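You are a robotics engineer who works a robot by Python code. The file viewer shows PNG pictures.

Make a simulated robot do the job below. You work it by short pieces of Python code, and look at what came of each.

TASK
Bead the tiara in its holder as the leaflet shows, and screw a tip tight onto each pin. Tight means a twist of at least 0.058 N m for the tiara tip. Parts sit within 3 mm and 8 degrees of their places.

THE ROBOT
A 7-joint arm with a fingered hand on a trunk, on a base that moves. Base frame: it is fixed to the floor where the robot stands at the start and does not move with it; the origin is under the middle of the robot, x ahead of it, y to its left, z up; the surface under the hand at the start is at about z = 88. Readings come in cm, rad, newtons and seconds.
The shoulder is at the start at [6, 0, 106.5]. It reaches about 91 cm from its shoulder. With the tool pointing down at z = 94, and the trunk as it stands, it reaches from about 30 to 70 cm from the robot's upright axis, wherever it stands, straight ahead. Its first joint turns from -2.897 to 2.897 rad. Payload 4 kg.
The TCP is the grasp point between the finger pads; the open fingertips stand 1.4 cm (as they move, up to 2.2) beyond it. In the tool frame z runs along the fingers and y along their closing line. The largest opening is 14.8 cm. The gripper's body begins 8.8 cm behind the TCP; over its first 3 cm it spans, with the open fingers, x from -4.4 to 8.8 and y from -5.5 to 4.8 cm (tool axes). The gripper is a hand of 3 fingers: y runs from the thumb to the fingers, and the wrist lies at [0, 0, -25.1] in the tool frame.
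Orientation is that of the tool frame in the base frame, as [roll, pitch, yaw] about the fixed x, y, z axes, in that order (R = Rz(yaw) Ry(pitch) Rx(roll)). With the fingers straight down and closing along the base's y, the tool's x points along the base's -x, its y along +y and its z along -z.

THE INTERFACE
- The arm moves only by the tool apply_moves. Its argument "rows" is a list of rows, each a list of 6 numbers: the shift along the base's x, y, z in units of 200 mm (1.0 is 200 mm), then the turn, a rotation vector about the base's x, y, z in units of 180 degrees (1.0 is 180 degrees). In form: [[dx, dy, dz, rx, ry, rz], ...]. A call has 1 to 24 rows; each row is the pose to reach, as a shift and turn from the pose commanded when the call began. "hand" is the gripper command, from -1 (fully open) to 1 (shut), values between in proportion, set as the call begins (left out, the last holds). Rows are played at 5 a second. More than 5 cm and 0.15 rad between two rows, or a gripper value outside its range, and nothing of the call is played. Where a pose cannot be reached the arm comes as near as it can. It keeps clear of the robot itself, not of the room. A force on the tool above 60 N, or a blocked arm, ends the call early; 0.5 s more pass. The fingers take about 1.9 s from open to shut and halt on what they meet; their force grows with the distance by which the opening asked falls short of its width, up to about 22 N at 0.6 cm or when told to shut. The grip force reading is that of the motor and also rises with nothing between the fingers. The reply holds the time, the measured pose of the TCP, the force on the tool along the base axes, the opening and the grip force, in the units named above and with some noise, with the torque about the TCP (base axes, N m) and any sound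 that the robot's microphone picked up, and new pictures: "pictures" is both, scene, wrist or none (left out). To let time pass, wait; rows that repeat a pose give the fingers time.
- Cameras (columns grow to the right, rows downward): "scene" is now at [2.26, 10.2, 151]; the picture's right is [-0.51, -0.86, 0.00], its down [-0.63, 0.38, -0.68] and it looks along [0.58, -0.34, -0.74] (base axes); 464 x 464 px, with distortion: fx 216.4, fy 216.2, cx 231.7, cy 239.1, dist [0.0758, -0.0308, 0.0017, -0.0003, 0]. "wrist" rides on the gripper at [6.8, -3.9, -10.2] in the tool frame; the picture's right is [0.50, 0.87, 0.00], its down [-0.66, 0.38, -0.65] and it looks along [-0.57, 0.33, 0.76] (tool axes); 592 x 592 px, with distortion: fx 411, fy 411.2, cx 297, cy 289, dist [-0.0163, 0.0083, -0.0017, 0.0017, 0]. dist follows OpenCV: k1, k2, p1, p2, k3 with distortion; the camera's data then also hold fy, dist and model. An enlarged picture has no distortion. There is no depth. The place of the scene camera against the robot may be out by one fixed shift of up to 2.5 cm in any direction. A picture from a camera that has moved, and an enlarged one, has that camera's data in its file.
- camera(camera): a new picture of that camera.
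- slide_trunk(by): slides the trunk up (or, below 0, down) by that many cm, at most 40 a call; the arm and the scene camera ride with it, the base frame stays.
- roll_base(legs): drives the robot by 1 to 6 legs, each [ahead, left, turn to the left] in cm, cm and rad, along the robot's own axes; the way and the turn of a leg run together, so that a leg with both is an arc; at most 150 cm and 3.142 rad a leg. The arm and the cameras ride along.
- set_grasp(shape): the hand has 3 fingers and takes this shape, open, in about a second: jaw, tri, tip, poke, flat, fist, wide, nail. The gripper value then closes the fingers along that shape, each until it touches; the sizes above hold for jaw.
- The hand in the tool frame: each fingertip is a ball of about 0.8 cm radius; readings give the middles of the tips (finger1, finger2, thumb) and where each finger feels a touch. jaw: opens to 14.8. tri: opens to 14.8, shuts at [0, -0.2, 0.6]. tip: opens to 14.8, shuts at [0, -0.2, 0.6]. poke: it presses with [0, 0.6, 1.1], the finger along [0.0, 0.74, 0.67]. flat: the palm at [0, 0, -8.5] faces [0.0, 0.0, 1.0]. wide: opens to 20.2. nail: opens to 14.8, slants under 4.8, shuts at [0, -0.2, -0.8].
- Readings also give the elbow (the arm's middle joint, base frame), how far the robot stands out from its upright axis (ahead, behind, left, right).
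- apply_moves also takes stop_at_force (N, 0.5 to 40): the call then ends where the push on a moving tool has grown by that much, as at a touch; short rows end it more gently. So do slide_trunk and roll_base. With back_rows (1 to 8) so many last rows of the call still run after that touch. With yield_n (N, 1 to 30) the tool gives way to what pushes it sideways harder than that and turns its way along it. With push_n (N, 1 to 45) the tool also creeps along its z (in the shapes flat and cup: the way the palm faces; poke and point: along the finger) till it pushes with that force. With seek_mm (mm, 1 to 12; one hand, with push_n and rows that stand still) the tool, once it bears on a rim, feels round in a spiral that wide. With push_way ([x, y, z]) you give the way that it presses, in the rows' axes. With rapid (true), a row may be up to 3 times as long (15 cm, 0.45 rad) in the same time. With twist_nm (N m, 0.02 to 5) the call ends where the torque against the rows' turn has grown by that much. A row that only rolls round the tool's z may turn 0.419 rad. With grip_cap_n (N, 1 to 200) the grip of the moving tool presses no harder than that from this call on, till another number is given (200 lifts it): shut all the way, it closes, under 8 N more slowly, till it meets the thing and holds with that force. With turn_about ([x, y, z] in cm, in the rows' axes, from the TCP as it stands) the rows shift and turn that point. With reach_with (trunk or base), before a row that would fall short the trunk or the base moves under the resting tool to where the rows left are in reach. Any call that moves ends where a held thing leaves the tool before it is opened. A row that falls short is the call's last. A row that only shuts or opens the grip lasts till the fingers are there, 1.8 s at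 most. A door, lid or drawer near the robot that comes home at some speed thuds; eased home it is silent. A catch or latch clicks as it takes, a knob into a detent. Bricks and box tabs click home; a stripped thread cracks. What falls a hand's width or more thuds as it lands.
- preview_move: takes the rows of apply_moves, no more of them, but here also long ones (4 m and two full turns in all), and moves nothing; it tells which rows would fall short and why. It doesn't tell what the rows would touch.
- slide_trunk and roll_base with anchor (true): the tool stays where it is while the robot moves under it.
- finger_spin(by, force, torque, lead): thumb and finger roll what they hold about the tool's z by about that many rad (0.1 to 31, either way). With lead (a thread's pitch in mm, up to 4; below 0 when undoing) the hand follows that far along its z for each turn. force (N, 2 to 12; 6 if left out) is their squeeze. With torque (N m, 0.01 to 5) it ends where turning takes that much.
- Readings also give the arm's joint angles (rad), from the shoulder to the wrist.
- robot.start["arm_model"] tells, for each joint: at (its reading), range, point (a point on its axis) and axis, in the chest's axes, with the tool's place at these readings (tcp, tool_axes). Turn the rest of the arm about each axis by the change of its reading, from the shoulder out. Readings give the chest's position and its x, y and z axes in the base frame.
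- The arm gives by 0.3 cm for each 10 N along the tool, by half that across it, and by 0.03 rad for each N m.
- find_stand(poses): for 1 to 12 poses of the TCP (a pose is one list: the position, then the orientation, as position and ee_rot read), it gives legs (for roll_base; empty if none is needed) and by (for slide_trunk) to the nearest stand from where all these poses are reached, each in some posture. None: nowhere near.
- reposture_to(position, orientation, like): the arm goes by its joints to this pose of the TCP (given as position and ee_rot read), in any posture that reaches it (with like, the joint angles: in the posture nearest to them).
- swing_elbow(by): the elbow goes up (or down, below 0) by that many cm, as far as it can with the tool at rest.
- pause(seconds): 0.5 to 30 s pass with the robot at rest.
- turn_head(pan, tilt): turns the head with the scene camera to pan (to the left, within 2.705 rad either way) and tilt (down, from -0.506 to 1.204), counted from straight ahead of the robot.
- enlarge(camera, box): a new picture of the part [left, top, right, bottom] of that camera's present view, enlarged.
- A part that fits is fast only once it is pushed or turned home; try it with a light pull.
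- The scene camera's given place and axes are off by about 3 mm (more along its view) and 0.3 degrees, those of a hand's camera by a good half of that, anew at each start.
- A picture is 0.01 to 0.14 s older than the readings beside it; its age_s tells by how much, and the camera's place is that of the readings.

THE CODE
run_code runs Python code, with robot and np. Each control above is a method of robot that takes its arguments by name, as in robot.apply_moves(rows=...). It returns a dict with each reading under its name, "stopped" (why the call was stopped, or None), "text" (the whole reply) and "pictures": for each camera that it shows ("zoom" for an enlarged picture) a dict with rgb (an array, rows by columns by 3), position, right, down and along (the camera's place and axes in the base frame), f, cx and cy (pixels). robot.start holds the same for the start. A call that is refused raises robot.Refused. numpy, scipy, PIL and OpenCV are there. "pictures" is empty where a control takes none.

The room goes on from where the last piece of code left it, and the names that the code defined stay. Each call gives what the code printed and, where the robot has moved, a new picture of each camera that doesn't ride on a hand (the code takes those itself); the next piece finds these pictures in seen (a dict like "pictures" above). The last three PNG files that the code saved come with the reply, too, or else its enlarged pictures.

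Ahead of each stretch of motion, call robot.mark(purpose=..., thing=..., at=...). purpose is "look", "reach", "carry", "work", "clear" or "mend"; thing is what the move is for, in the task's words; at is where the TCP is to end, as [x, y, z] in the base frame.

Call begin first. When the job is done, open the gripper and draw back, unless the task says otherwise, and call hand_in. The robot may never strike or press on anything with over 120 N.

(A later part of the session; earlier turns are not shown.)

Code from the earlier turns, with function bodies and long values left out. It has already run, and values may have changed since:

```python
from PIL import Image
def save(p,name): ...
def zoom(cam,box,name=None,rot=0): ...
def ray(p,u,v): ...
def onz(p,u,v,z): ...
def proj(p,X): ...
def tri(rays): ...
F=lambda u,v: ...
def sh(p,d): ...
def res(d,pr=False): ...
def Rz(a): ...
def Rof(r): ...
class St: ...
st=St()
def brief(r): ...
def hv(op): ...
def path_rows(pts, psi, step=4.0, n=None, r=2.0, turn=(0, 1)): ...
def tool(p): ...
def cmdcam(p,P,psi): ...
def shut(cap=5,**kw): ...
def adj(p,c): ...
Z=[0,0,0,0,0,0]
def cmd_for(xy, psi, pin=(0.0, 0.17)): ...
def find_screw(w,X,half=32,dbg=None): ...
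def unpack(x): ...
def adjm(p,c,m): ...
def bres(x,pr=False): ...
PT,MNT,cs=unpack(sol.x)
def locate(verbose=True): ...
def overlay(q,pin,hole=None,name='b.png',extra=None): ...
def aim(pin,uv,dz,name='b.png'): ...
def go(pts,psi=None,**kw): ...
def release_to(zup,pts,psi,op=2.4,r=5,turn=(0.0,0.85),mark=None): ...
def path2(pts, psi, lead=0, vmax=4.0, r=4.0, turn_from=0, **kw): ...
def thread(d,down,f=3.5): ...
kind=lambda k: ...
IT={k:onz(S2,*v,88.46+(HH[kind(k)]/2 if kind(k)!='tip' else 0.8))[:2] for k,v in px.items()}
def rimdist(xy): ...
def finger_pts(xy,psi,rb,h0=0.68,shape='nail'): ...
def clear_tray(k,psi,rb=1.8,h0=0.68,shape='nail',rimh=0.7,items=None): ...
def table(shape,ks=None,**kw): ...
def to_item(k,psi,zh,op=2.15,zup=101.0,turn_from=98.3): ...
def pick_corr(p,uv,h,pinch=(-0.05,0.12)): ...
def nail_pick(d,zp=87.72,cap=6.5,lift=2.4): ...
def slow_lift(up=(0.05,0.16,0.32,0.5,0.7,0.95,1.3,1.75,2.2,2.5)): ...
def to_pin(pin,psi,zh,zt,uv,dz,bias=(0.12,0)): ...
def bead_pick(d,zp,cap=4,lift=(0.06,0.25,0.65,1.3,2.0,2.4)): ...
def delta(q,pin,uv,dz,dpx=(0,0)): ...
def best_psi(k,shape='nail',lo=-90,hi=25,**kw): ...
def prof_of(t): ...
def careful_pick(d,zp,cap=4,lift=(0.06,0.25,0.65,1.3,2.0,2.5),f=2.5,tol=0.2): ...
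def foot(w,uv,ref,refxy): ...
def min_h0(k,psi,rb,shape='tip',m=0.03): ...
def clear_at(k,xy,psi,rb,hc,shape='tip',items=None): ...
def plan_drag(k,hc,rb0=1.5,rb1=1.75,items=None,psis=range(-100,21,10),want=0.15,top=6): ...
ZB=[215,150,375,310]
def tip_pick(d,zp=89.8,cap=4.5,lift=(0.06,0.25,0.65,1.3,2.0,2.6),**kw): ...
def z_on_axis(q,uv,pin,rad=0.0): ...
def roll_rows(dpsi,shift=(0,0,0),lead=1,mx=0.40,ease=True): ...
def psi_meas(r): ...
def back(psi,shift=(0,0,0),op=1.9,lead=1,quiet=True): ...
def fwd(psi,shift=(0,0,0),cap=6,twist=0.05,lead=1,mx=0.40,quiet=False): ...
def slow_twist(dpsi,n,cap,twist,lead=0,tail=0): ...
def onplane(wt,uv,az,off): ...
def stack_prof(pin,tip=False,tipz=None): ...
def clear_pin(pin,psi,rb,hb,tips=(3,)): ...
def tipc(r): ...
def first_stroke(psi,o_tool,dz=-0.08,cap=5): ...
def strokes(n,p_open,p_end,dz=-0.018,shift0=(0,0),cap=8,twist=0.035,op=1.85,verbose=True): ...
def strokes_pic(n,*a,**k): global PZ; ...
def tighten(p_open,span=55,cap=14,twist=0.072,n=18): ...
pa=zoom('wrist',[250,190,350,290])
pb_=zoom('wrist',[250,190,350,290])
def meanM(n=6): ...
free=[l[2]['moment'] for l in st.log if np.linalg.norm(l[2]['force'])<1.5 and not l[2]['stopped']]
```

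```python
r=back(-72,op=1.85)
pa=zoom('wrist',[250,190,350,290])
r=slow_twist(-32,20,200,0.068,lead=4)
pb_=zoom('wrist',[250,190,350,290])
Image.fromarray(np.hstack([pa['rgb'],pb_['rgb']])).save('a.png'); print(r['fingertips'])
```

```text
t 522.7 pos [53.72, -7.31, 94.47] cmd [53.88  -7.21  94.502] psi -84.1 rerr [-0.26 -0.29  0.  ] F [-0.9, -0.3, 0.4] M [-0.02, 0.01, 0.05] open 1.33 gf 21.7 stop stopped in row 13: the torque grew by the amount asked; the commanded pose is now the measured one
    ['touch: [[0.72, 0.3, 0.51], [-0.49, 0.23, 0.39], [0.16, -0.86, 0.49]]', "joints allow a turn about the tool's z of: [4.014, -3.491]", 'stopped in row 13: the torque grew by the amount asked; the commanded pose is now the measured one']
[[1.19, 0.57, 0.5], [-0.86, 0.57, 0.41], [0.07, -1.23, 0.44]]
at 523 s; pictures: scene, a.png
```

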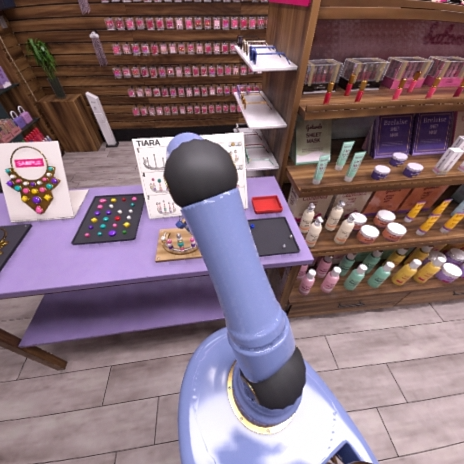

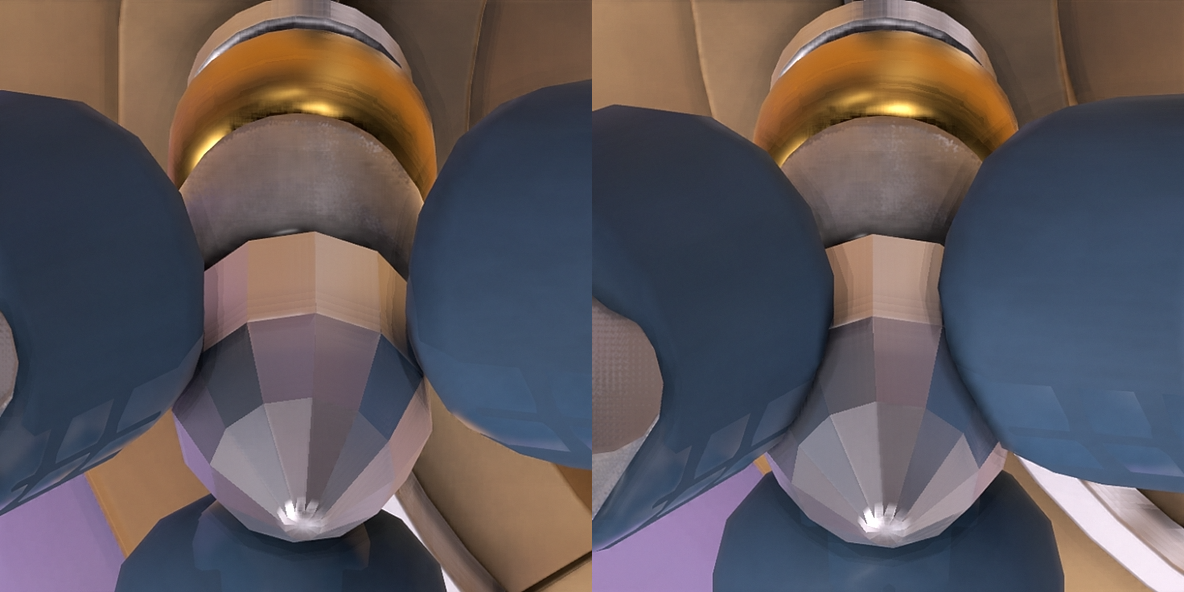

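```python
R=meanM(8)
```

```text
Mz [0.07 0.07 0.07 0.07 0.09 0.08 0.07 0.06] mean [ 0.015 -0.009  0.073] sd [0.028 0.025 0.009] gf 22.0
tips [[1.05, 0.62, 0.5], [-0.98, 0.55, 0.41], [0.01, -1.18, 0.38]] touch [[0.7, 0.35, 0.48], [-0.59, 0.28, 0.43], [0.08, -0.74, 0.41]] F [-0.41 -0.48  0.08]
at 527 s; pictures: scene
```

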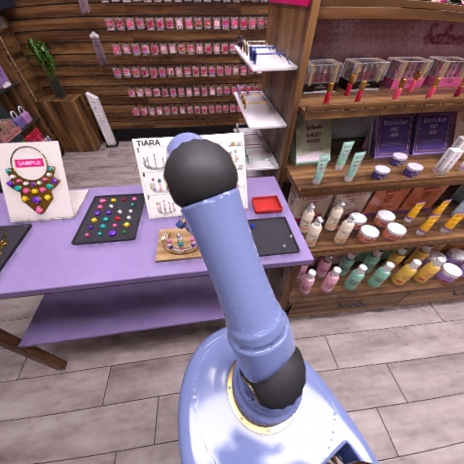

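```python
st.P=np.array([53.86,-7.25,94.5])
print([(ps,round(float(clear_at('tipE',IT['tipE'],ps,1.85,0.85)[0]),2),clear_at('tipE',IT['tipE'],ps,1.85,0.85)[1]) for ps in range(-75,-30,5)])
w,p=to_item('tipE',-55,92.6,op=2.15,zup=99.5,turn_from=97.5)
zoom('scene',[155,212,215,272],'c.png')
```

```text
[(-75, 0.02, 'rim'), (-70, 0.12, 'rim'), (-65, 0.24, 'rim'), (-60, 0.37, 'rim'), (-55, 0.52, 'rim'), (-50, 0.51, 'rim'), (-45, 0.36, 'rim'), (-40, 0.23, 'rim'), (-35, 0.12, 'rim')]
t 531.1 pos [35.96, -32.55, 92.45] cmd [ 35.984 -32.611  92.6  ] psi -55 rerr [-0.14 -0.21  0.02] F [-0.3, 0.8, -0.3] M [0.02, 0.03, 0.02] open 2.07 gf 0.0 stop None
    ["joints allow a turn about the tool's z of: [5.411, -2.443]"]
at 531 s; pictures: scene, a.png, b.png, c.png
```

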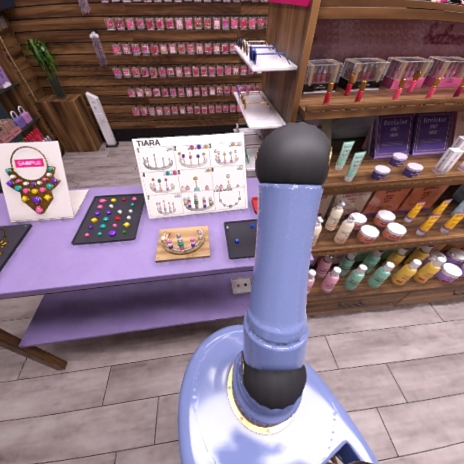

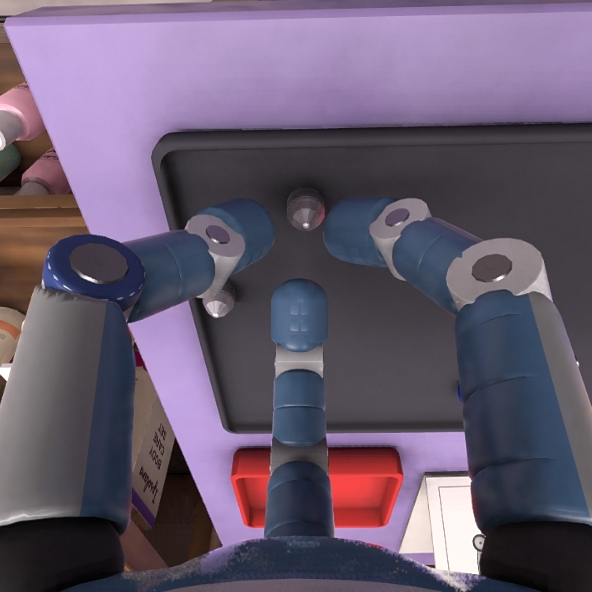

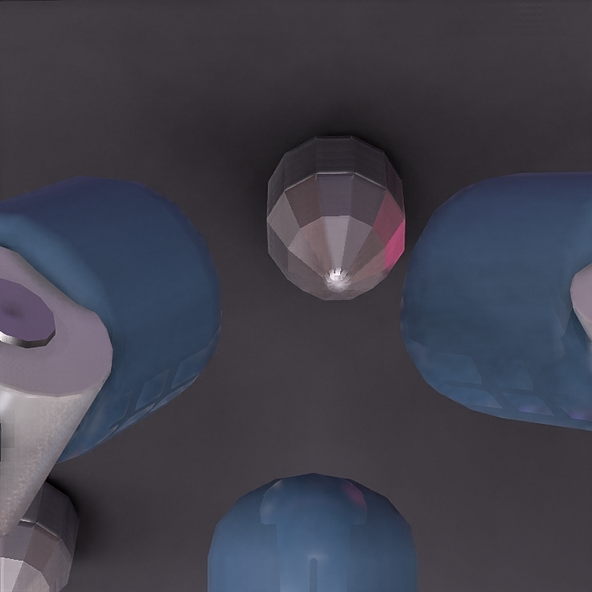

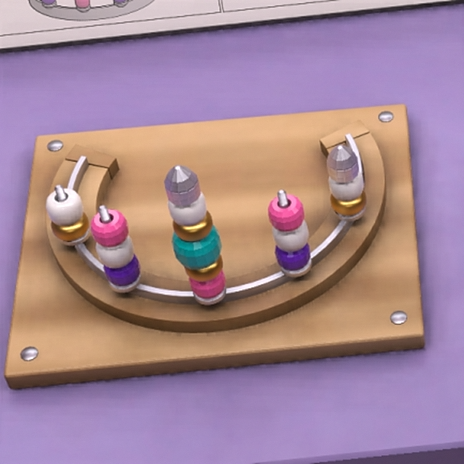

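```python
wE=w
d=pick_corr(p,(336,279),1.8,pinch=(-0.06,0.1))
print('tipD from here',onz(w,216,315,88.46+1.75))
r=tip_pick(d)
p=zoom('wrist',ZB,'b.png')
```

```text
bead in tool [0.225 0.255 2.26 ] shift [-0.037  0.322  0.   ] base [ 36.057 -32.124  90.26 ]
tipD from here [ 38.542 -37.415  90.21 ]
t 532.5 pos [35.72, -32.12, 89.98] cmd [ 35.947 -32.288  89.8  ] psi -55 rerr [-0.15 -0.29 -0.15] F [-0.4, 0.1, 4.8] M [0.01, -0.03, -0.02] open 2.16 gf 0.1 stop None
    ['touch: [[1.5, 0.57, 1.52], [-1.45, 0.81, 1.51], [0.27, -2.02, 1.46]]', "joints allow a turn about the tool's z of: [5.411, -2.443]"]
[[1.47, 0.88, 0.58], [-1.63, 0.92, 0.63], [-0.01, -1.89, 0.6]]
t 533.7 pos [35.8, -32.11, 89.76] cmd [ 35.947 -32.288  89.8  ] psi -55 rerr [-0.16 -0.37 -0.04] F [0.5, 0.0, 3.2] M [-0.03, 0.01, -0.03] open 1.42 gf 4.5 stop None
    ['mean force: [-0.09, 0.1, 4.49]', 'touch: [[0.54, 0.44, 0.43], [-0.7, 0.34, 0.83], [0.11, -0.87, 0.8]]', "joints allow a turn about the tool's z of: [5.411, -2.443]"]
[[1.19, 0.71, 0.46], [-0.99, 0.64, 0.53], [0.0, -1.33, 0.49]]
t 535.3 pos [35.9, -32.14, 92.18] cmd [ 35.947 -32.288  92.4  ] psi -55 rerr [-0.18 -0.24  0.02] F [-0.2, -0.1, -0.1] M [0.02, 0.0, 0.01] open 1.33 gf 4.4 stop None
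    ['touch: [[0.64, 0.31, 0.62], [-0.62, 0.38, 0.5], [0.11, -0.68, 0.6]]', "joints allow a turn about the tool's z of: [5.411, -2.443]"]
[[1.18, 0.61, 0.48], [-0.99, 0.64, 0.53], [0.0, -1.33, 0.49]]
at 535 s; pictures: scene, a.png, b.png
```

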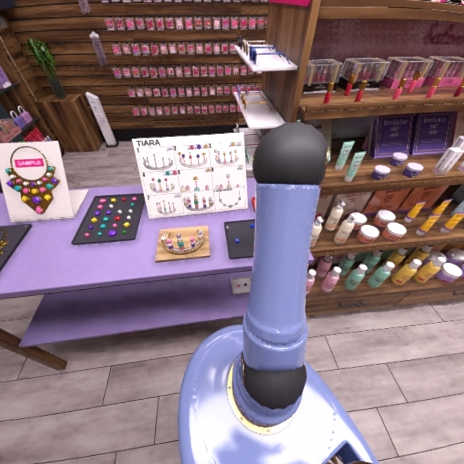

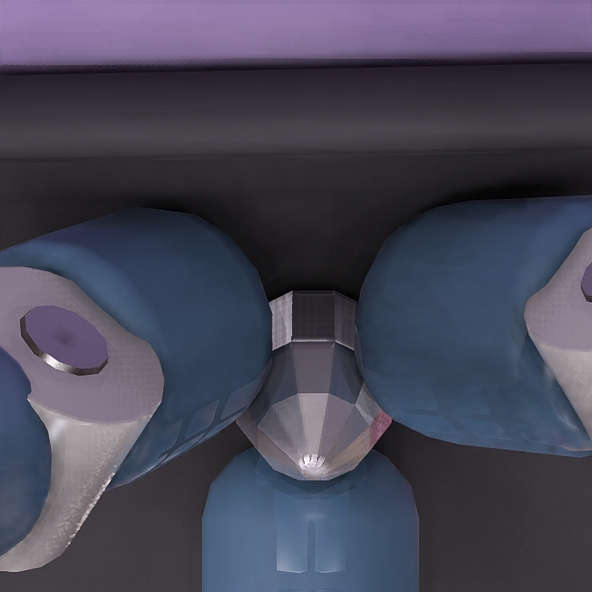

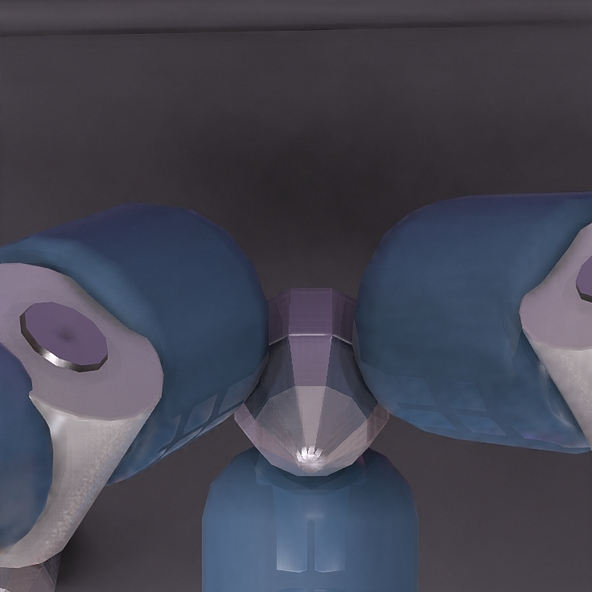

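```python
del IT['tipE']
uv=(309,459)
robot.mark(purpose='carry',thing='tiara tip to the left outer pin',at=[59.17,4.69,94.9])
d,q=to_pin(1,21,PT['t1'][2]+2.13,101.5,uv,9.96,bias=(0.15,-0.1))
im=Image.open('b.png').crop((240,200,400,480)).resize((640,1120),Image.BICUBIC); im.save('c.png')
```

```text
t 539.7 pos [59.27, 4.76, 95.91] cmd [59.234  4.497 95.99 ] psi 21 rerr [ 0.2  -0.42 -0.22] F [0.5, 1.1, -0.8] M [-0.01, 0.02, 0.04] open 1.34 gf 4.5 stop None
    ['touch: [[0.63, 0.42, 0.62], [-0.57, 0.42, 0.42], [0.14, -0.7, 0.49]]', "joints allow a turn about the tool's z of: [5.411, -1.745]"]
screws ['sFL'] corr [ 0.165 -0.179 -0.108] [-0.024 -0.016 -0.01 ] res [-0.2 -0.1]
cam [ 54.255  -1.679 105.942] hole [59.41   4.614 95.982] to pin top [-0.236  0.079 -2.122]
at 540 s; pictures: scene, a.png, b.png, c.png
```

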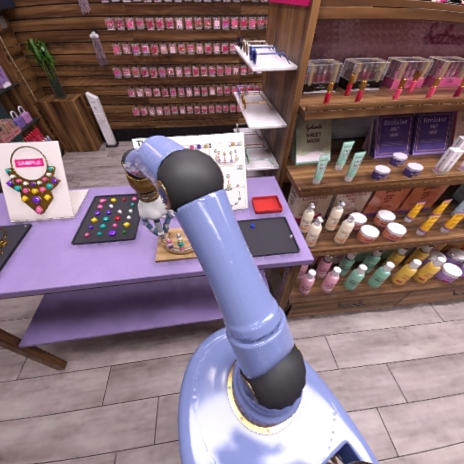

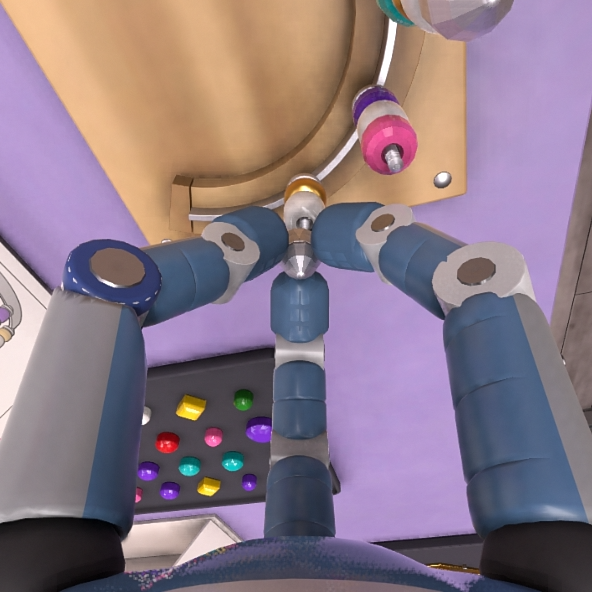

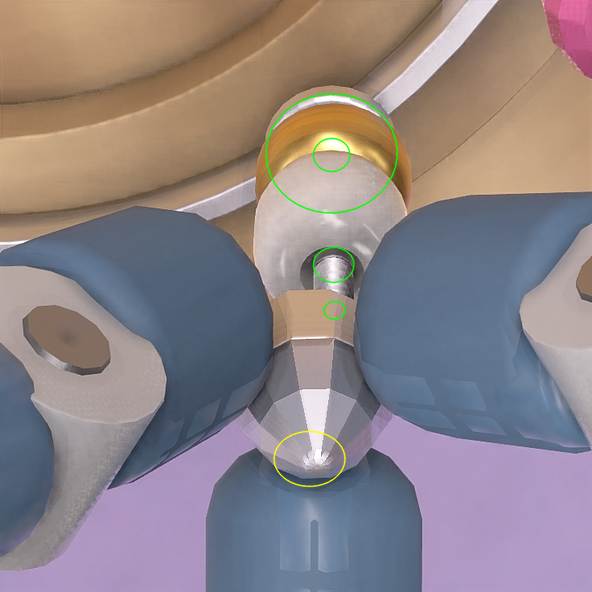

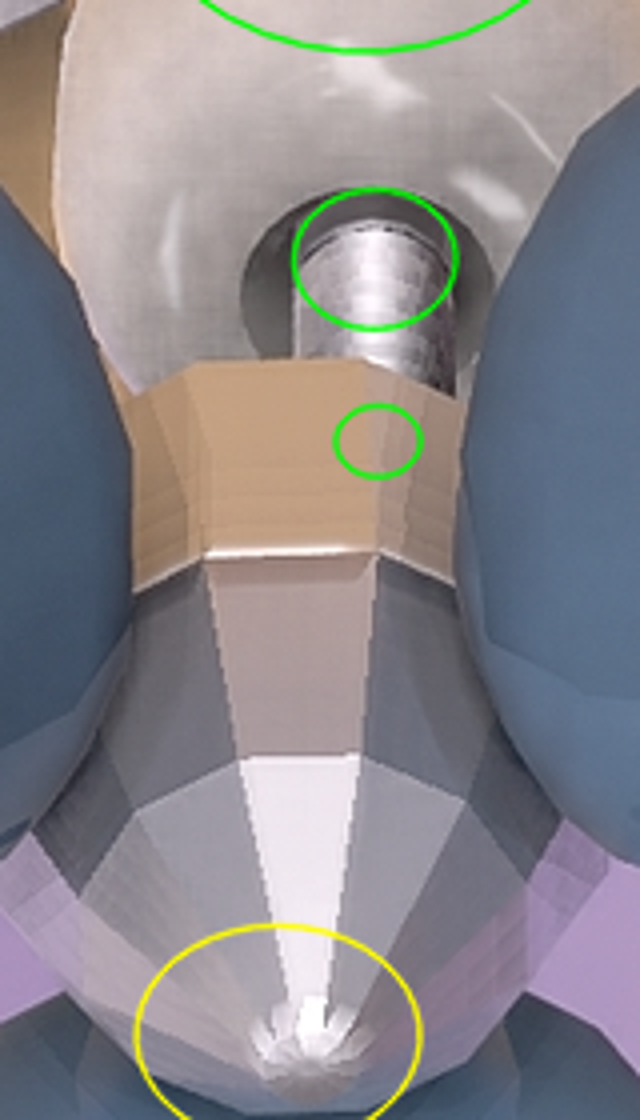

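```python
def campos(n=12):
    Q=[robot.camera(camera='wrist')['pictures']['wrist']['position'] for i in range(n)]
    Q=np.array(Q,float); print('cam mean',Q.mean(0).round(3),'sd',Q.std(0).round(3),'cmd z',st.P[2]+10.2); return Q.mean(0)
cm=campos()
d=delta(q,1,(313,461),9.96,(-1,0))
def delta_z(q,pin,uv,dz,dpx,zc):
    T=PT['t%d'%pin]; u,v=proj(q,T); o,r1=ray(q,u+dpx[0],v+dpx[1]); o,r2=ray(q,*uv)
    dd=r1*(T[2]-zc)/r1[2]-r2*(-dz)/r2[2]; print('zc',round(zc,2),'delta',dd.round(3)); return dd
for zc in (105.95,106.05,106.15,106.25): delta_z(q,1,(313,461),9.96,(-1,0),zc)
```

```text
cam mean [ 54.09  -1.5  106.05] sd [0. 0. 0.] cmd z 106.19027413363101
delta [-0.217  0.034 -2.122]
zc 105.95 delta [-0.214  0.039 -2.13 ]
zc 106.05 delta [-0.173  0.091 -2.23 ]
zc 106.15 delta [-0.133  0.144 -2.33 ]
zc 106.25 delta [-0.092  0.197 -2.43 ]
at 540 s; pictures: none, as the robot has not moved
```

```python
d=delta_z(q,1,(313,461),9.96,(-1,0),106.07)
z0=st.P[2]
r=go([st.P+[d[0],d[1],-0.3],st.P+[d[0],d[1],-1.45]],n=8,r=0.1,stop_at_force=2)
print('sank',z0-r['position'][2], st.P, tipc(r))
pz=zoom('wrist',[250,190,350,290],'b.png')
```

```text
zc 106.07 delta [-0.165  0.102 -2.25 ]
t 541.6 pos [58.95, 4.7, 94.88] cmd [58.95  4.7  94.88] psi 21 rerr [ 0.24 -0.52 -0.22] F [-0.6, 0.7, 0.4] M [-0.01, -0.05, -0.02] open 1.32 gf 4.3 stop stopped in row 7: the force on the tool changed by as much as was asked; the commanded pose now lies on the row's line, as far along as the tool got
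    ['touch: [[0.64, 0.49, 0.44], [-0.7, 0.36, 0.48], [0.0, -0.74, 0.53]]', "joints allow a turn about the tool's z of: [5.411, -1.745]", "stopped in row 7: the force on the tool changed by as much as was asked; the commanded pose now lies on the row's line, as far along as the tool got"]
sank 1.110274133631009 [59.069  4.599 94.88 ] [0.008 0.038]
at 542 s; pictures: scene, b.png
```

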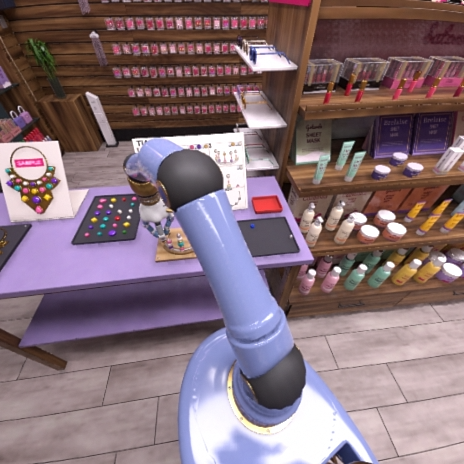

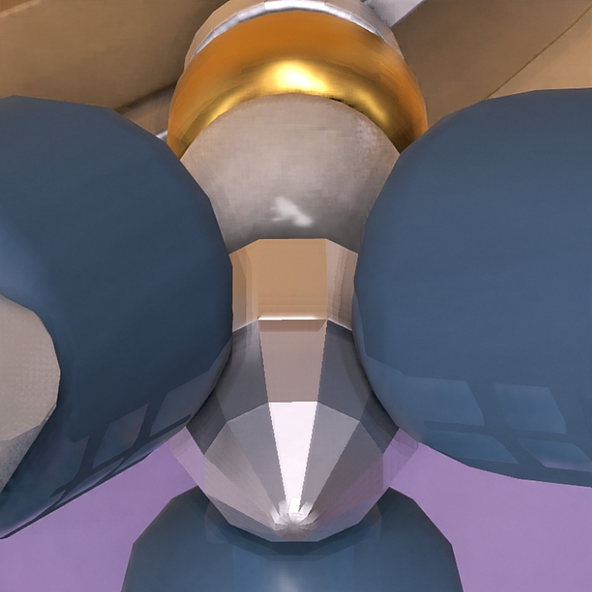

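```python
robot.mark(purpose='work',thing='tiara tip on the left outer pin',at=[59.17,4.69,94.5])
r=first_stroke(-52,(0.0,0.0),dz=-0.05)
print(tipc(r))
pz1=zoom('wrist',[250,190,350,290])
if not r['stopped']:
    r=strokes(5,21,-52,cap=6,twist=0.03)
pz2=zoom('wrist',[250,190,350,290]); Image.fromarray(np.hstack([pz1['rgb'],pz2['rgb']])).save('a.png'); print(st.P)
```

```text
t 544.0 pos [58.96, 4.75, 94.86] cmd [59.069  4.599 94.83 ] psi -52 rerr [-0.4  -0.51  0.17] F [0.8, 2.9, 0.7] M [0.0, 0.0, 0.03] open 1.31 gf 4.5 stop None
    ['touch: [[0.69, 0.31, 0.44], [-0.6, 0.38, 0.68], [0.02, -0.69, 0.52]]', "joints allow a turn about the tool's z of: [4.189, -2.967]"]
[0.028 0.029]
0 t 547.9 z 94.81 F [0.6, 1.7, 0.2] Mz 0.06 op 1.14 gf 6.2 c [ 0.11 -0.02]
1 t 552.8 z 94.82 F [-2.9, -0.1, 0.1] Mz 0.01 op 1.13 gf 6.3 c [ 0.09 -0.04]
2 t 556.9 z 94.81 F [-0.4, -0.4, 0.0] Mz 0.0 op 0.93 gf 6.1 c [0.03 0.03]
3 t 561.3 z 94.82 F [-1.1, -0.8, -0.6] Mz 0.01 op 0.98 gf 5.9 c [-0.03  0.02]
4 t 565.8 z 94.67 F [-0.2, -0.7, -0.3] Mz 0.01 op 1.12 gf 6.1 c [0.08 0.03]
[59.069  4.599 94.74 ]
at 566 s; pictures: scene, a.png
```

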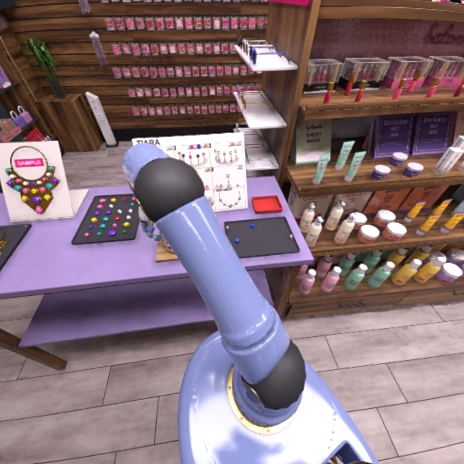

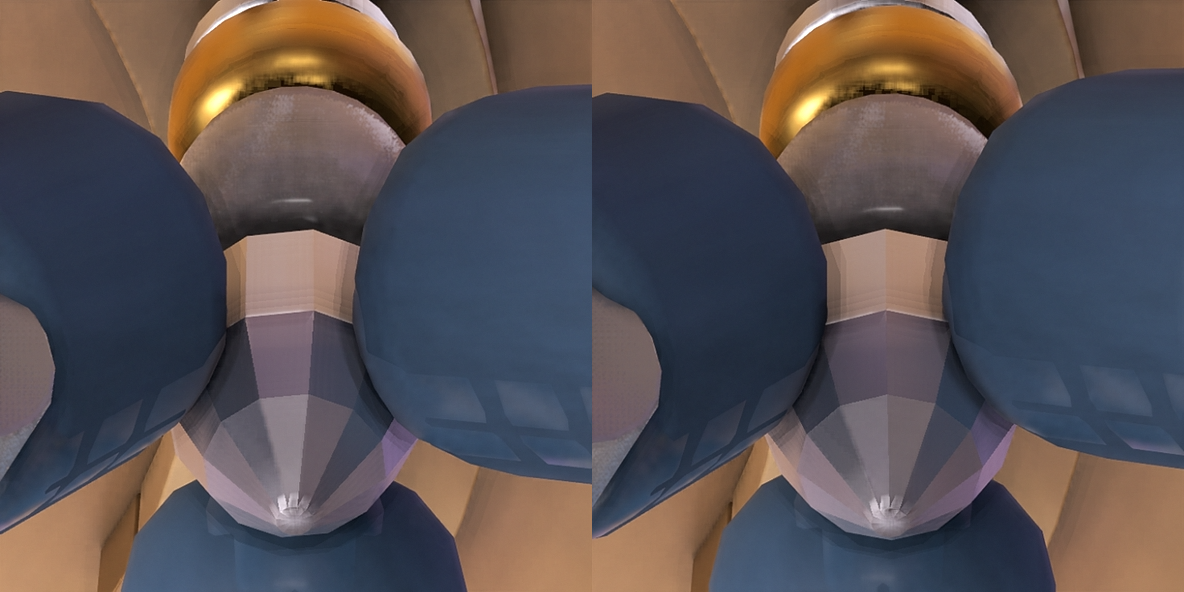

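```python
r=strokes(12,21,-52,cap=8,twist=0.02,dz=-0.016)
pz3=zoom('wrist',[250,190,350,290]); Image.fromarray(np.hstack([pz2['rgb'],pz3['rgb']])).save('a.png'); print(st.P,st.psi)
```

```text
0 t 569.9 z 94.61 F [-0.7, 0.1, 0.9] Mz -0.01 op 1.05 gf 6.0 c [ 0.06 -0.  ]
1 t 574.4 z 94.67 F [0.0, -0.1, 0.2] Mz 0.01 op 1.24 gf 5.1 c [0.01 0.03]
2 t 578.9 z 94.62 F [0.2, -0.1, 0.5] Mz -0.01 op 1.21 gf 8.2 c [ 0.08 -0.09]
3 t 583.5 z 94.61 F [-0.5, 0.1, -0.7] Mz 0.0 op 1.19 gf 5.8 c [-0.01  0.03]
4 t 587.7 z 94.57 F [-0.5, -0.1, -0.1] Mz 0.04 op 1.05 gf 5.9 c [0.04 0.06]
5 t 592.0 z 94.61 F [0.0, 0.3, -0.4] Mz 0.04 op 1.16 gf 5.3 c [0.02 0.05]
6 t 596.5 z 94.6 F [-0.4, -1.7, 0.4] Mz 0.0 op 0.84 gf 8.2 c [0.01 0.  ]
7 t 600.8 z 94.66 F [-0.1, -0.9, 0.4] Mz -0.03 op 0.69 gf 7.4 c [-0.01  0.01]
8 t 605.1 z 94.61 F [-3.1, -2.2, 0.0] Mz 0.01 op 1.2 gf 7.7 c [ 0.09 -0.03]
9 t 609.2 z 94.6 F [-0.1, -0.1, 1.1] Mz 0.0 op 1.15 gf 5.3 c [0.01 0.01]
10 t 613.7 z 94.61 F [-1.1, -0.3, -0.4] Mz 0.01 op 1.12 gf 8.0 c [ 0.05 -0.03]
11 t 618.4 z 94.55 F [-0.4, 0.0, -0.5] Mz 0.0 op 1.09 gf 5.4 c [ 0.   -0.02]
[59.069  4.599 94.548] -52
at 618 s; pictures: scene, a.png
```

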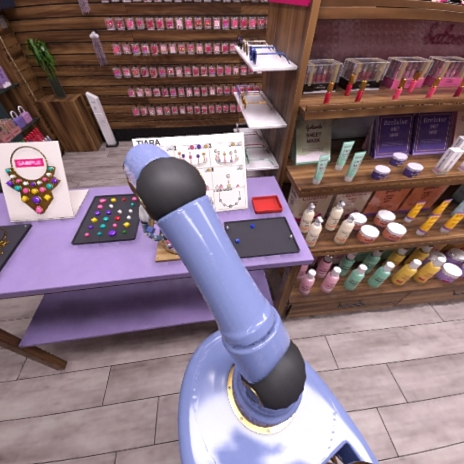

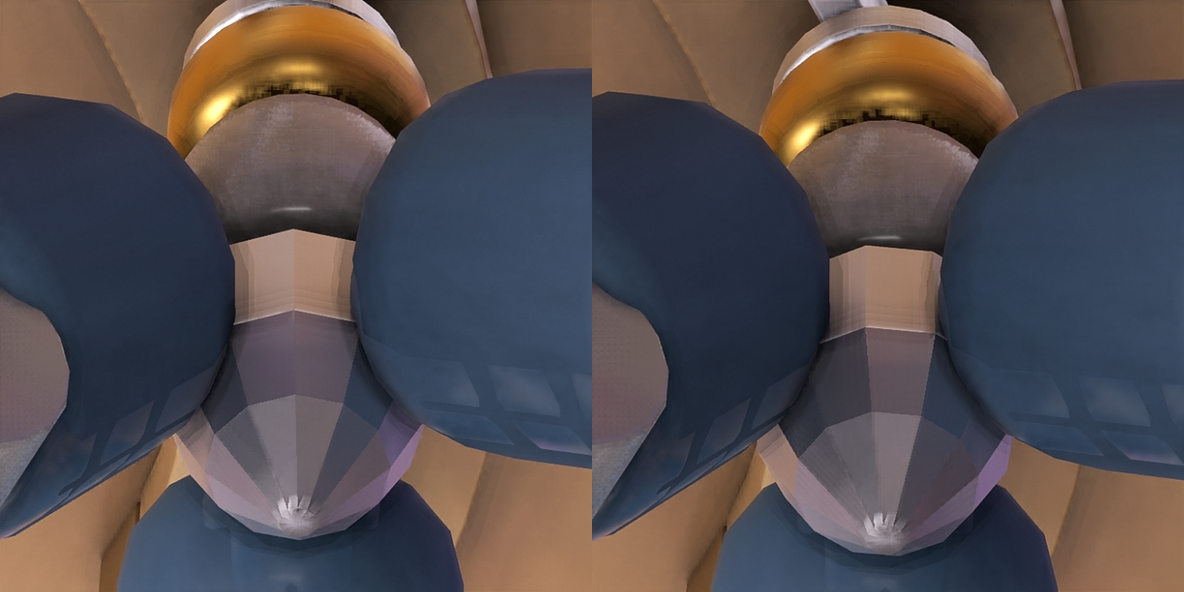

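```python
r=strokes_pic(6,21,-52,cap=12,twist=0.02,dz=-0.016)
```

```text
0 t 622.8 z 94.55 F [-1.5, -2.3, 0.3] Mz 0.05 op 1.09 gf 11.7 c [-0.03 -0.01]
0 t 627.3 z 94.37 F [-1.1, 0.3, 0.2] Mz 0.02 op 1.2 gf 12.4 c [ 0.07 -0.01]
0 t 631.4 z 94.39 F [-1.3, -1.0, 0.4] Mz 0.04 op 1.05 gf 12.3 c [0.03 0.1 ]
t 635.9 pos [58.96, 4.86, 94.35] cmd [59.069  4.599 94.484] psi -51.7 rerr [-0.08 -0.18  0.  ] F [-0.8, 0.1, 0.2] M [-0.01, 0.03, 0.07] open 1.01 gf 11.4 stop stopped in row 6: the torque grew by the amount asked; the commanded pose is now the measured one
    ['touch: [[0.69, 0.29, 0.59], [-0.61, 0.43, 0.64], [0.07, -0.71, 0.58]]', "joints allow a turn about the tool's z of: [4.189, -2.967]", 'stopped in row 6: the torque grew by the amount asked; the commanded pose is now the measured one']
0 t 635.9 z 94.35 F [-0.8, 0.1, 0.2] Mz 0.07 op 1.01 gf 11.4 c [0.   0.02]
[59.069  4.599 94.484] -51.714749670208676
at 636 s; pictures: scene, a.png
```

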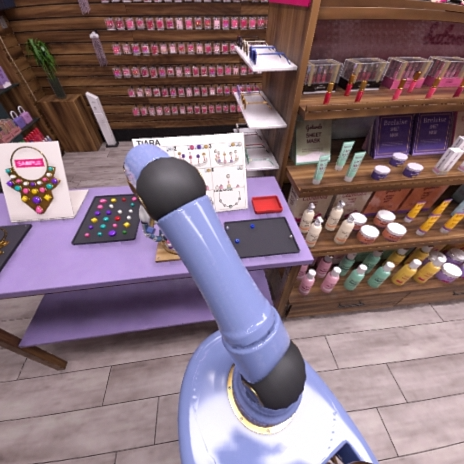

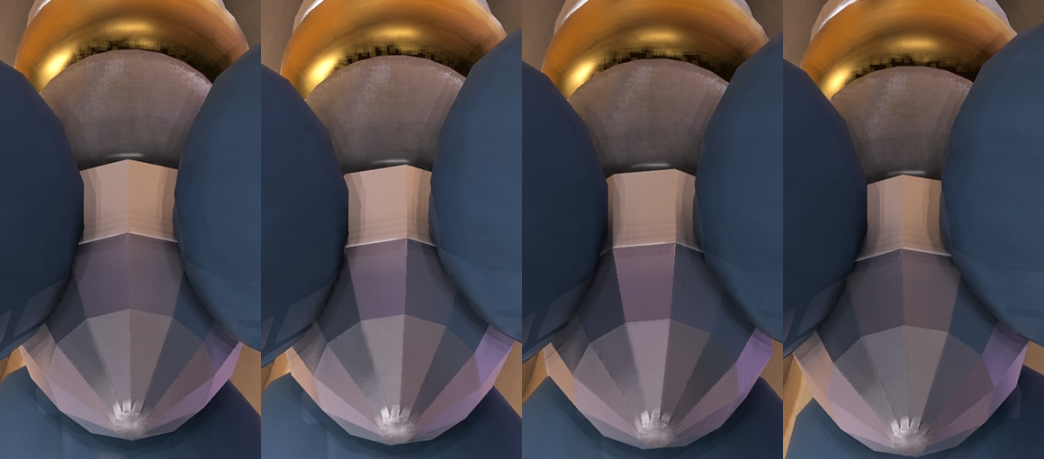

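```python
def tighten(p_open,span=40,twist=0.07,n=21):
    r=back(p_open,op=1.85)
    pa=zoom('wrist',[250,190,350,290])
    r=slow_twist(-span,n,200,twist,lead=3)
    pb_=zoom('wrist',[250,190,350,290])
    Image.fromarray(np.hstack([pa['rgb'],pb_['rgb']])).save('a.png'); return r
robot.mark(purpose='work',thing='tiara tip on the left outer pin (tighten)',at=[59.1,4.65,94.48])
r=tighten(-6)
```

```text
t 645.2 pos [59.09, 4.44, 94.57] cmd [59.069  4.599 94.484] psi -46 rerr [ 0.06 -0.15  0.01] F [0.7, -7.0, 2.5] M [-0.03, 0.03, 0.02] open 0.31 gf 22.3 stop None
    ["joints allow a turn about the tool's z of: [4.363, -2.967]"]
at 645 s; pictures: scene, a.png
```

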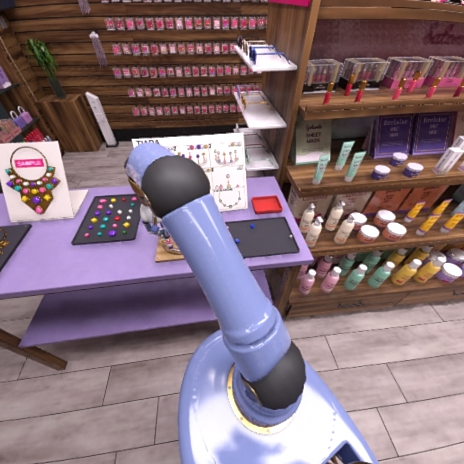

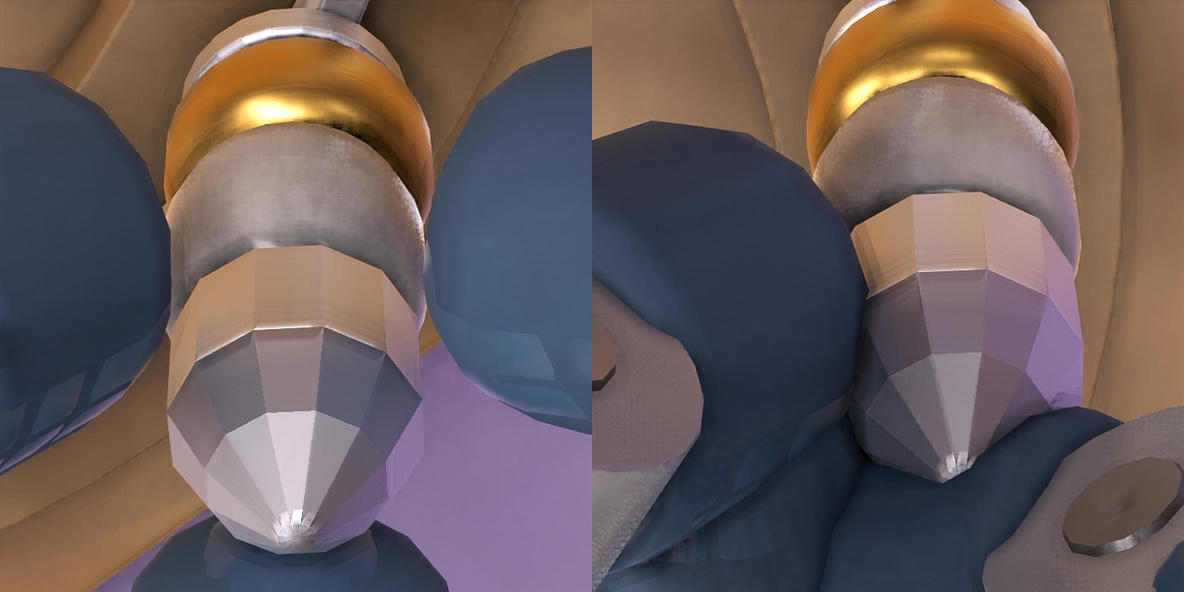

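```python
print(r['text'])
w=robot.camera(camera='wrist')['pictures']['wrist']; save(w,'a.png')
zoom('scene',[140,200,215,275],'b.png')
```

```text
time: 645.2
position: [59.09, 4.44, 94.57]
ee_rot: [3.139, 0.001, 2.339]
force: [0.7, -7.0, 2.5]
moment: [-0.03, 0.03, 0.02]
opening: 0.31
grasp_force: 22.3
shape: tip
fingertips: [[-1.0, 0.51, -0.02], [-0.61, -0.82, 0.21], [-0.07, -1.03, 0.4]]
joint angles: [-0.204, 0.639, -0.182, 1.419, 0.122, 1.091, -0.764]
elbow: [28.53, 4.08, 131.11]
joints allow a turn about the tool's z of: [4.363, -2.967]
trunk travel left (down, up): [-49.8, 9.2]
robot x, y, heading: [-0.08, 0.19, -0.0]
stands out: [64.3, 28.5, 30.6, 26.1]
chest position: [-0.01, 0.01, 106.28]
chest axes: [[1.0, -0.0001, -0.0001], [0.0001, 1.0, 0.0006], [0.0001, -0.0006, 1.0]]
head pan, tilt: [-0.536, 0.829]
at 645 s; pictures: a.png, b.png
```

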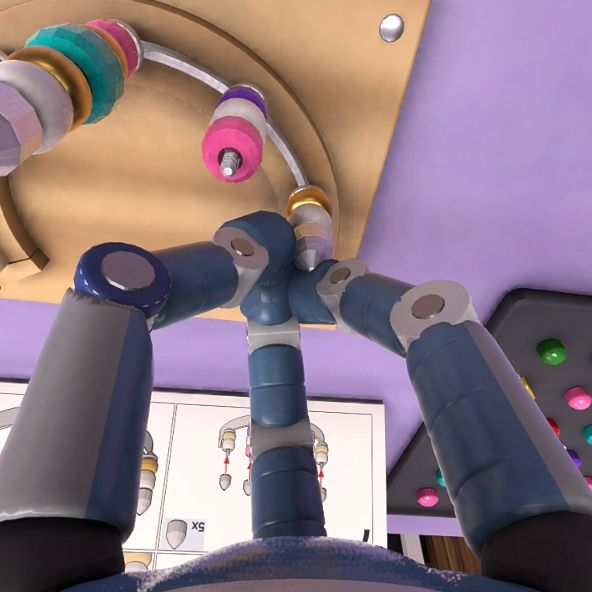

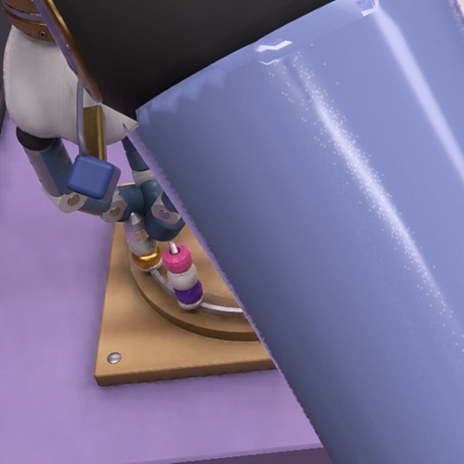

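```python
robot.mark(purpose='mend',thing='tiara tip on the left outer pin (pinch slid off)',at=[59.07,4.6,94.48])
r=robot.apply_moves(rows=[Z]*3,hand=hv(1.95)); brief(r); print(r['fingertips'])
w=robot.camera(camera='wrist')['pictures']['wrist']; save(w,'a.png')
pa=zoom('wrist',[250,190,350,290],'b.png')
```

```text
t 648.2 pos [59.19, 4.37, 94.53] cmd [59.069  4.599 94.484] psi -46 rerr [ 0.06 -0.15  0.01] F [0.3, 0.4, 0.6] M [0.0, 0.03, 0.0] open 1.85 gf 0.1 stop None
    ['mean force: [0.56, -0.62, 0.5]', 'touch: [[1.17, 0.51, 0.67], -, -]', "joints allow a turn about the tool's z of: [4.363, -2.967]"]
[[1.69, 0.87, 0.67], [-1.52, 0.88, 0.59], [-0.04, -1.74, 0.57]]
at 648 s; pictures: scene, a.png, b.png
```

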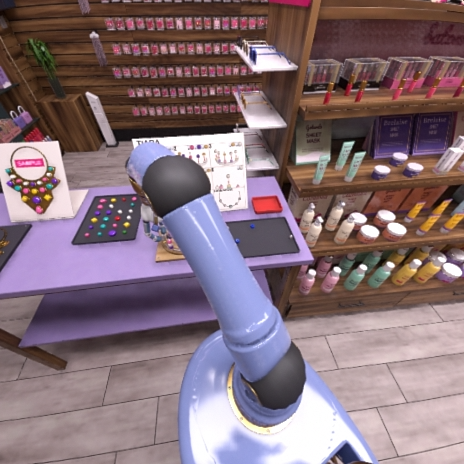

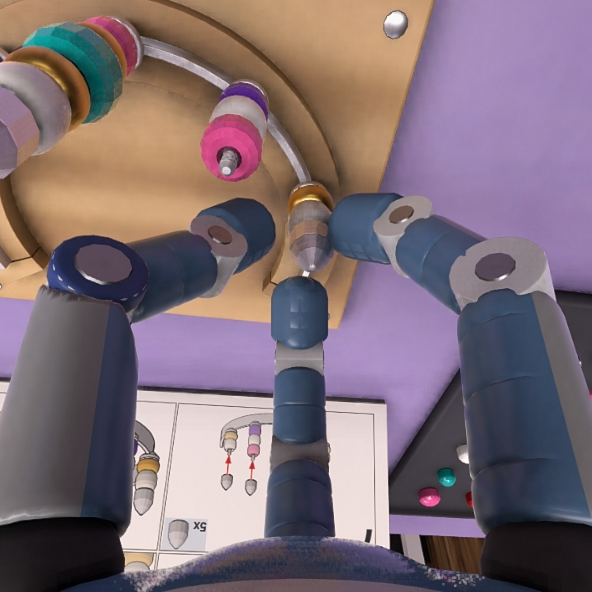

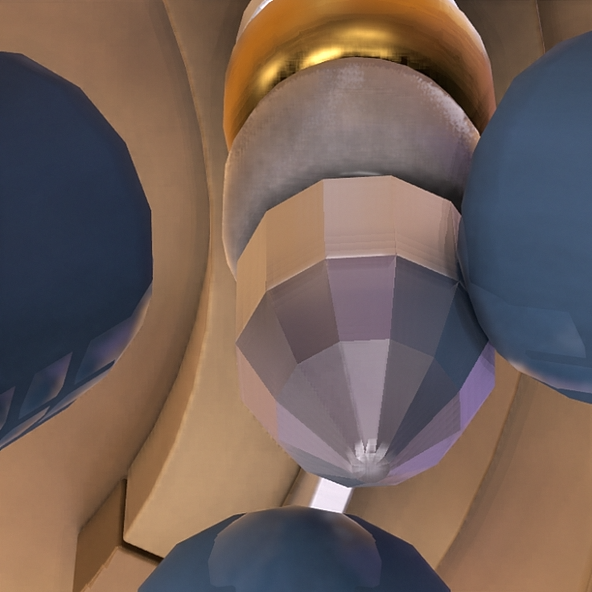

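```python
r=back(0,op=2.3,quiet=False)
pa=zoom('wrist',[250,190,350,290],'b.png')
w,c=locate(); save(w,'a.png')
```

```text
t 649.9 pos [59.1, 4.7, 94.4] cmd [59.069  4.599 94.484] psi 0 rerr [ 0.09 -0.17 -0.21] F [0.7, -0.1, -0.2] M [0.03, -0.02, -0.01] open 2.26 gf 0.1 stop None
    ["joints allow a turn about the tool's z of: [5.061, -2.094]"]
screws ['sFL'] corr [ 0.122 -0.116 -0.043] [-0.012 -0.01  -0.007] res [-0.1  0. ]
at 650 s; pictures: scene, b.png, a.png
```

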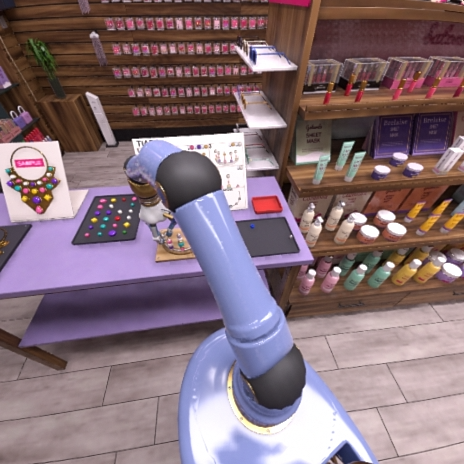

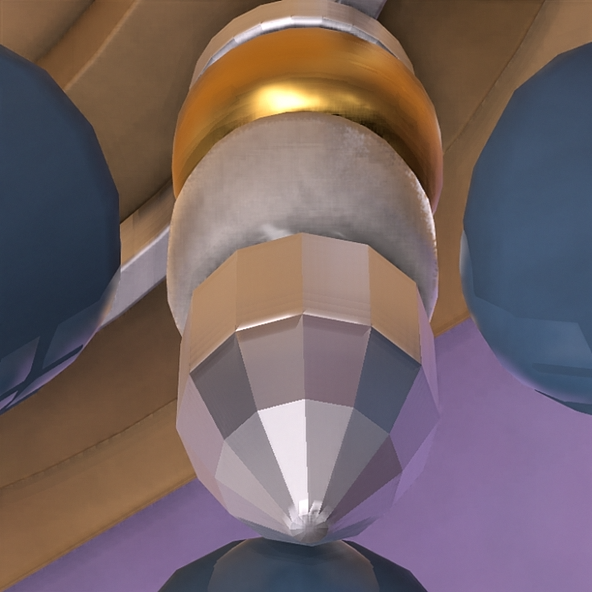

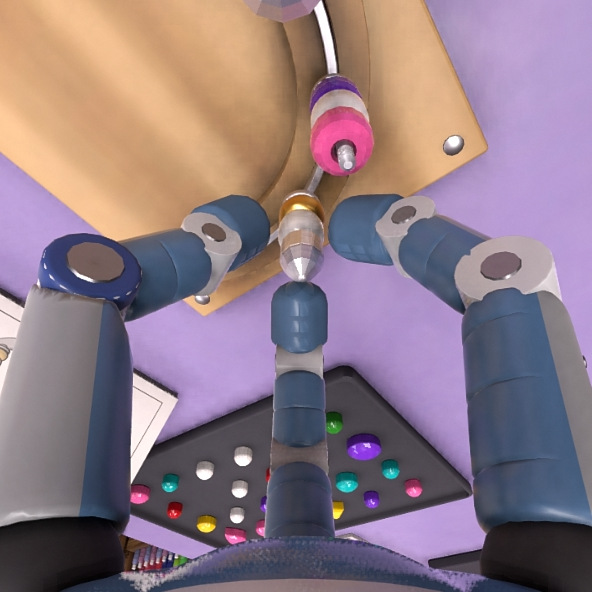

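```python
def slow_twist(dpsi,n,cap,twist,lead=0,shift=(0,0,0),guard=4):
    s=list(np.array(shift)/20)
    rows=[s+[0,0,0]]*lead+[s+[0,0,dpsi*(i+1)/n/180] for i in range(n)]
    rr=robot.apply_moves(rows=[[float(x) for x in q] for q in rows],hand=1.0,grip_cap_n=cap,twist_nm=twist,stop_at_force=guard)
    st.psi+=dpsi; st.P=st.P+shift; st.last=rr
    if rr['stopped']: st.psi=psi_meas(rr)
    brief(rr); print(rr['fingertips']); return rr
robot.mark(purpose='work',thing='tiara tip on the left outer pin (tighten)',at=[59.0,4.65,94.48])
r=slow_twist(-20,11,200,0.066,lead=4,shift=(-0.07,0.06,0))
pb_=zoom('wrist',[250,190,350,290])
Image.fromarray(np.hstack([pa['rgb'],pb_['rgb']])).save('a.png')
```

```text
t 654.7 pos [58.41, 4.51, 94.29] cmd [58.999  4.659 94.484] psi -19.7 rerr [-0.19  0.43  0.  ] F [-15.9, -5.8, 0.5] M [-0.05, 0.07, -0.01] open 0.79 gf 22.3 stop stopped in row 15: the torque grew by the amount asked; the commanded pose is now the measured one
    ['touch: [[-0.01, 0.4, 0.88], -, -]', "joints allow a turn about the tool's z of: [4.712, -2.443]", 'stopped in row 15: the torque grew by the amount asked; the commanded pose is now the measured one']
[[0.31, 0.23, 0.21], [-0.7, -1.14, -0.16], [0.02, -0.21, 0.01]]
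at 655 s; pictures: scene, a.png
```

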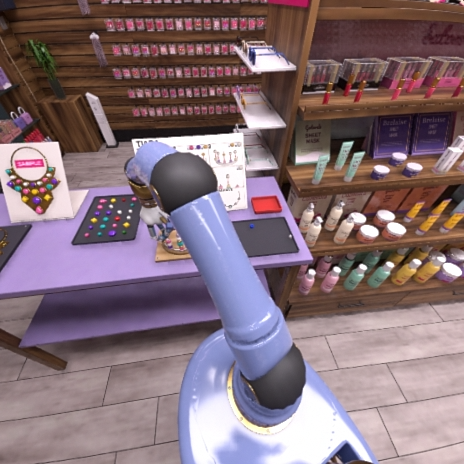

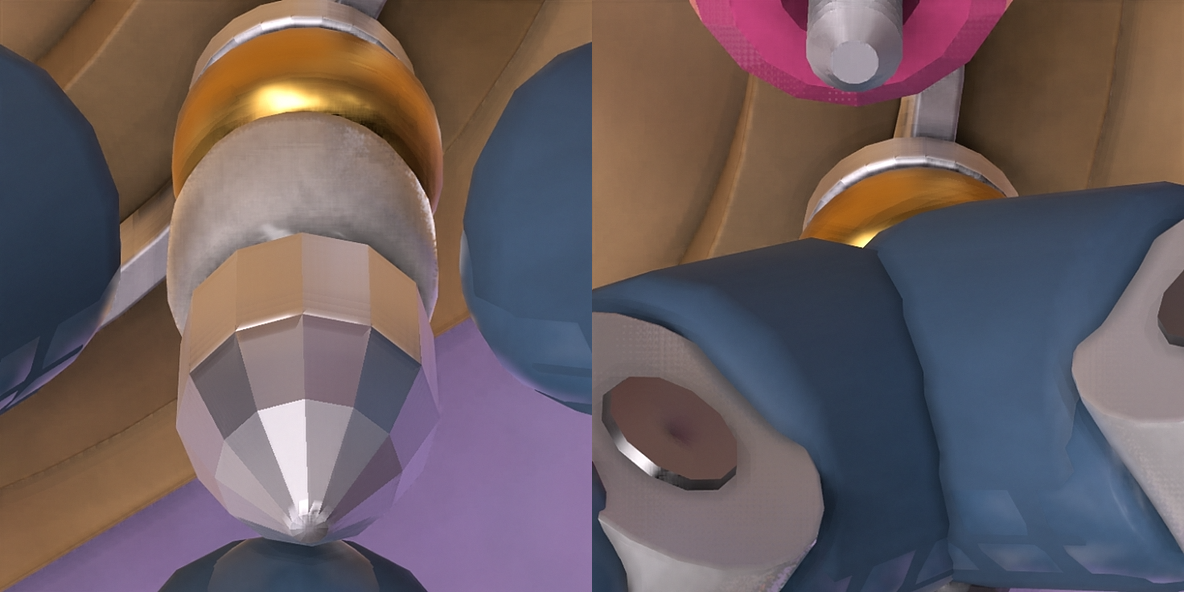

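```python
w=robot.camera(camera='wrist')['pictures']['wrist']; save(w,'c.png')
robot.mark(purpose='mend',thing='tiara tip on the left outer pin (pinch slid off)',at=[59.07,4.6,94.48])
r=robot.apply_moves(rows=[Z]*3,hand=hv(2.8)); brief(r); print(r['fingertips'])
w,c=locate(); save(w,'a.png')
pa=zoom('wrist',ZB,'b.png')
```

```text
t 657.4 pos [58.09, 4.4, 94.19] cmd [58.999  4.659 94.484] psi -19.7 rerr [-0.34  0.67 -0.05] F [0.4, 0.2, 0.2] M [0.03, -0.01, 0.0] open 2.77 gf 0.1 stop None
    ['mean force: [-2.39, -0.8, 0.26]', "joints allow a turn about the tool's z of: [4.712, -2.443]"]
[[1.93, 1.13, 0.68], [-1.97, 1.25, 0.58], [-0.05, -2.19, 0.6]]
screws ['sBL', 'sFL'] corr [ 0.006 -0.149 -0.   ] [-0.009  0.009 -0.037] res [-0.4 -0.2  0.2  0.2]
at 660 s; pictures: scene, c.png, a.png, b.png
```

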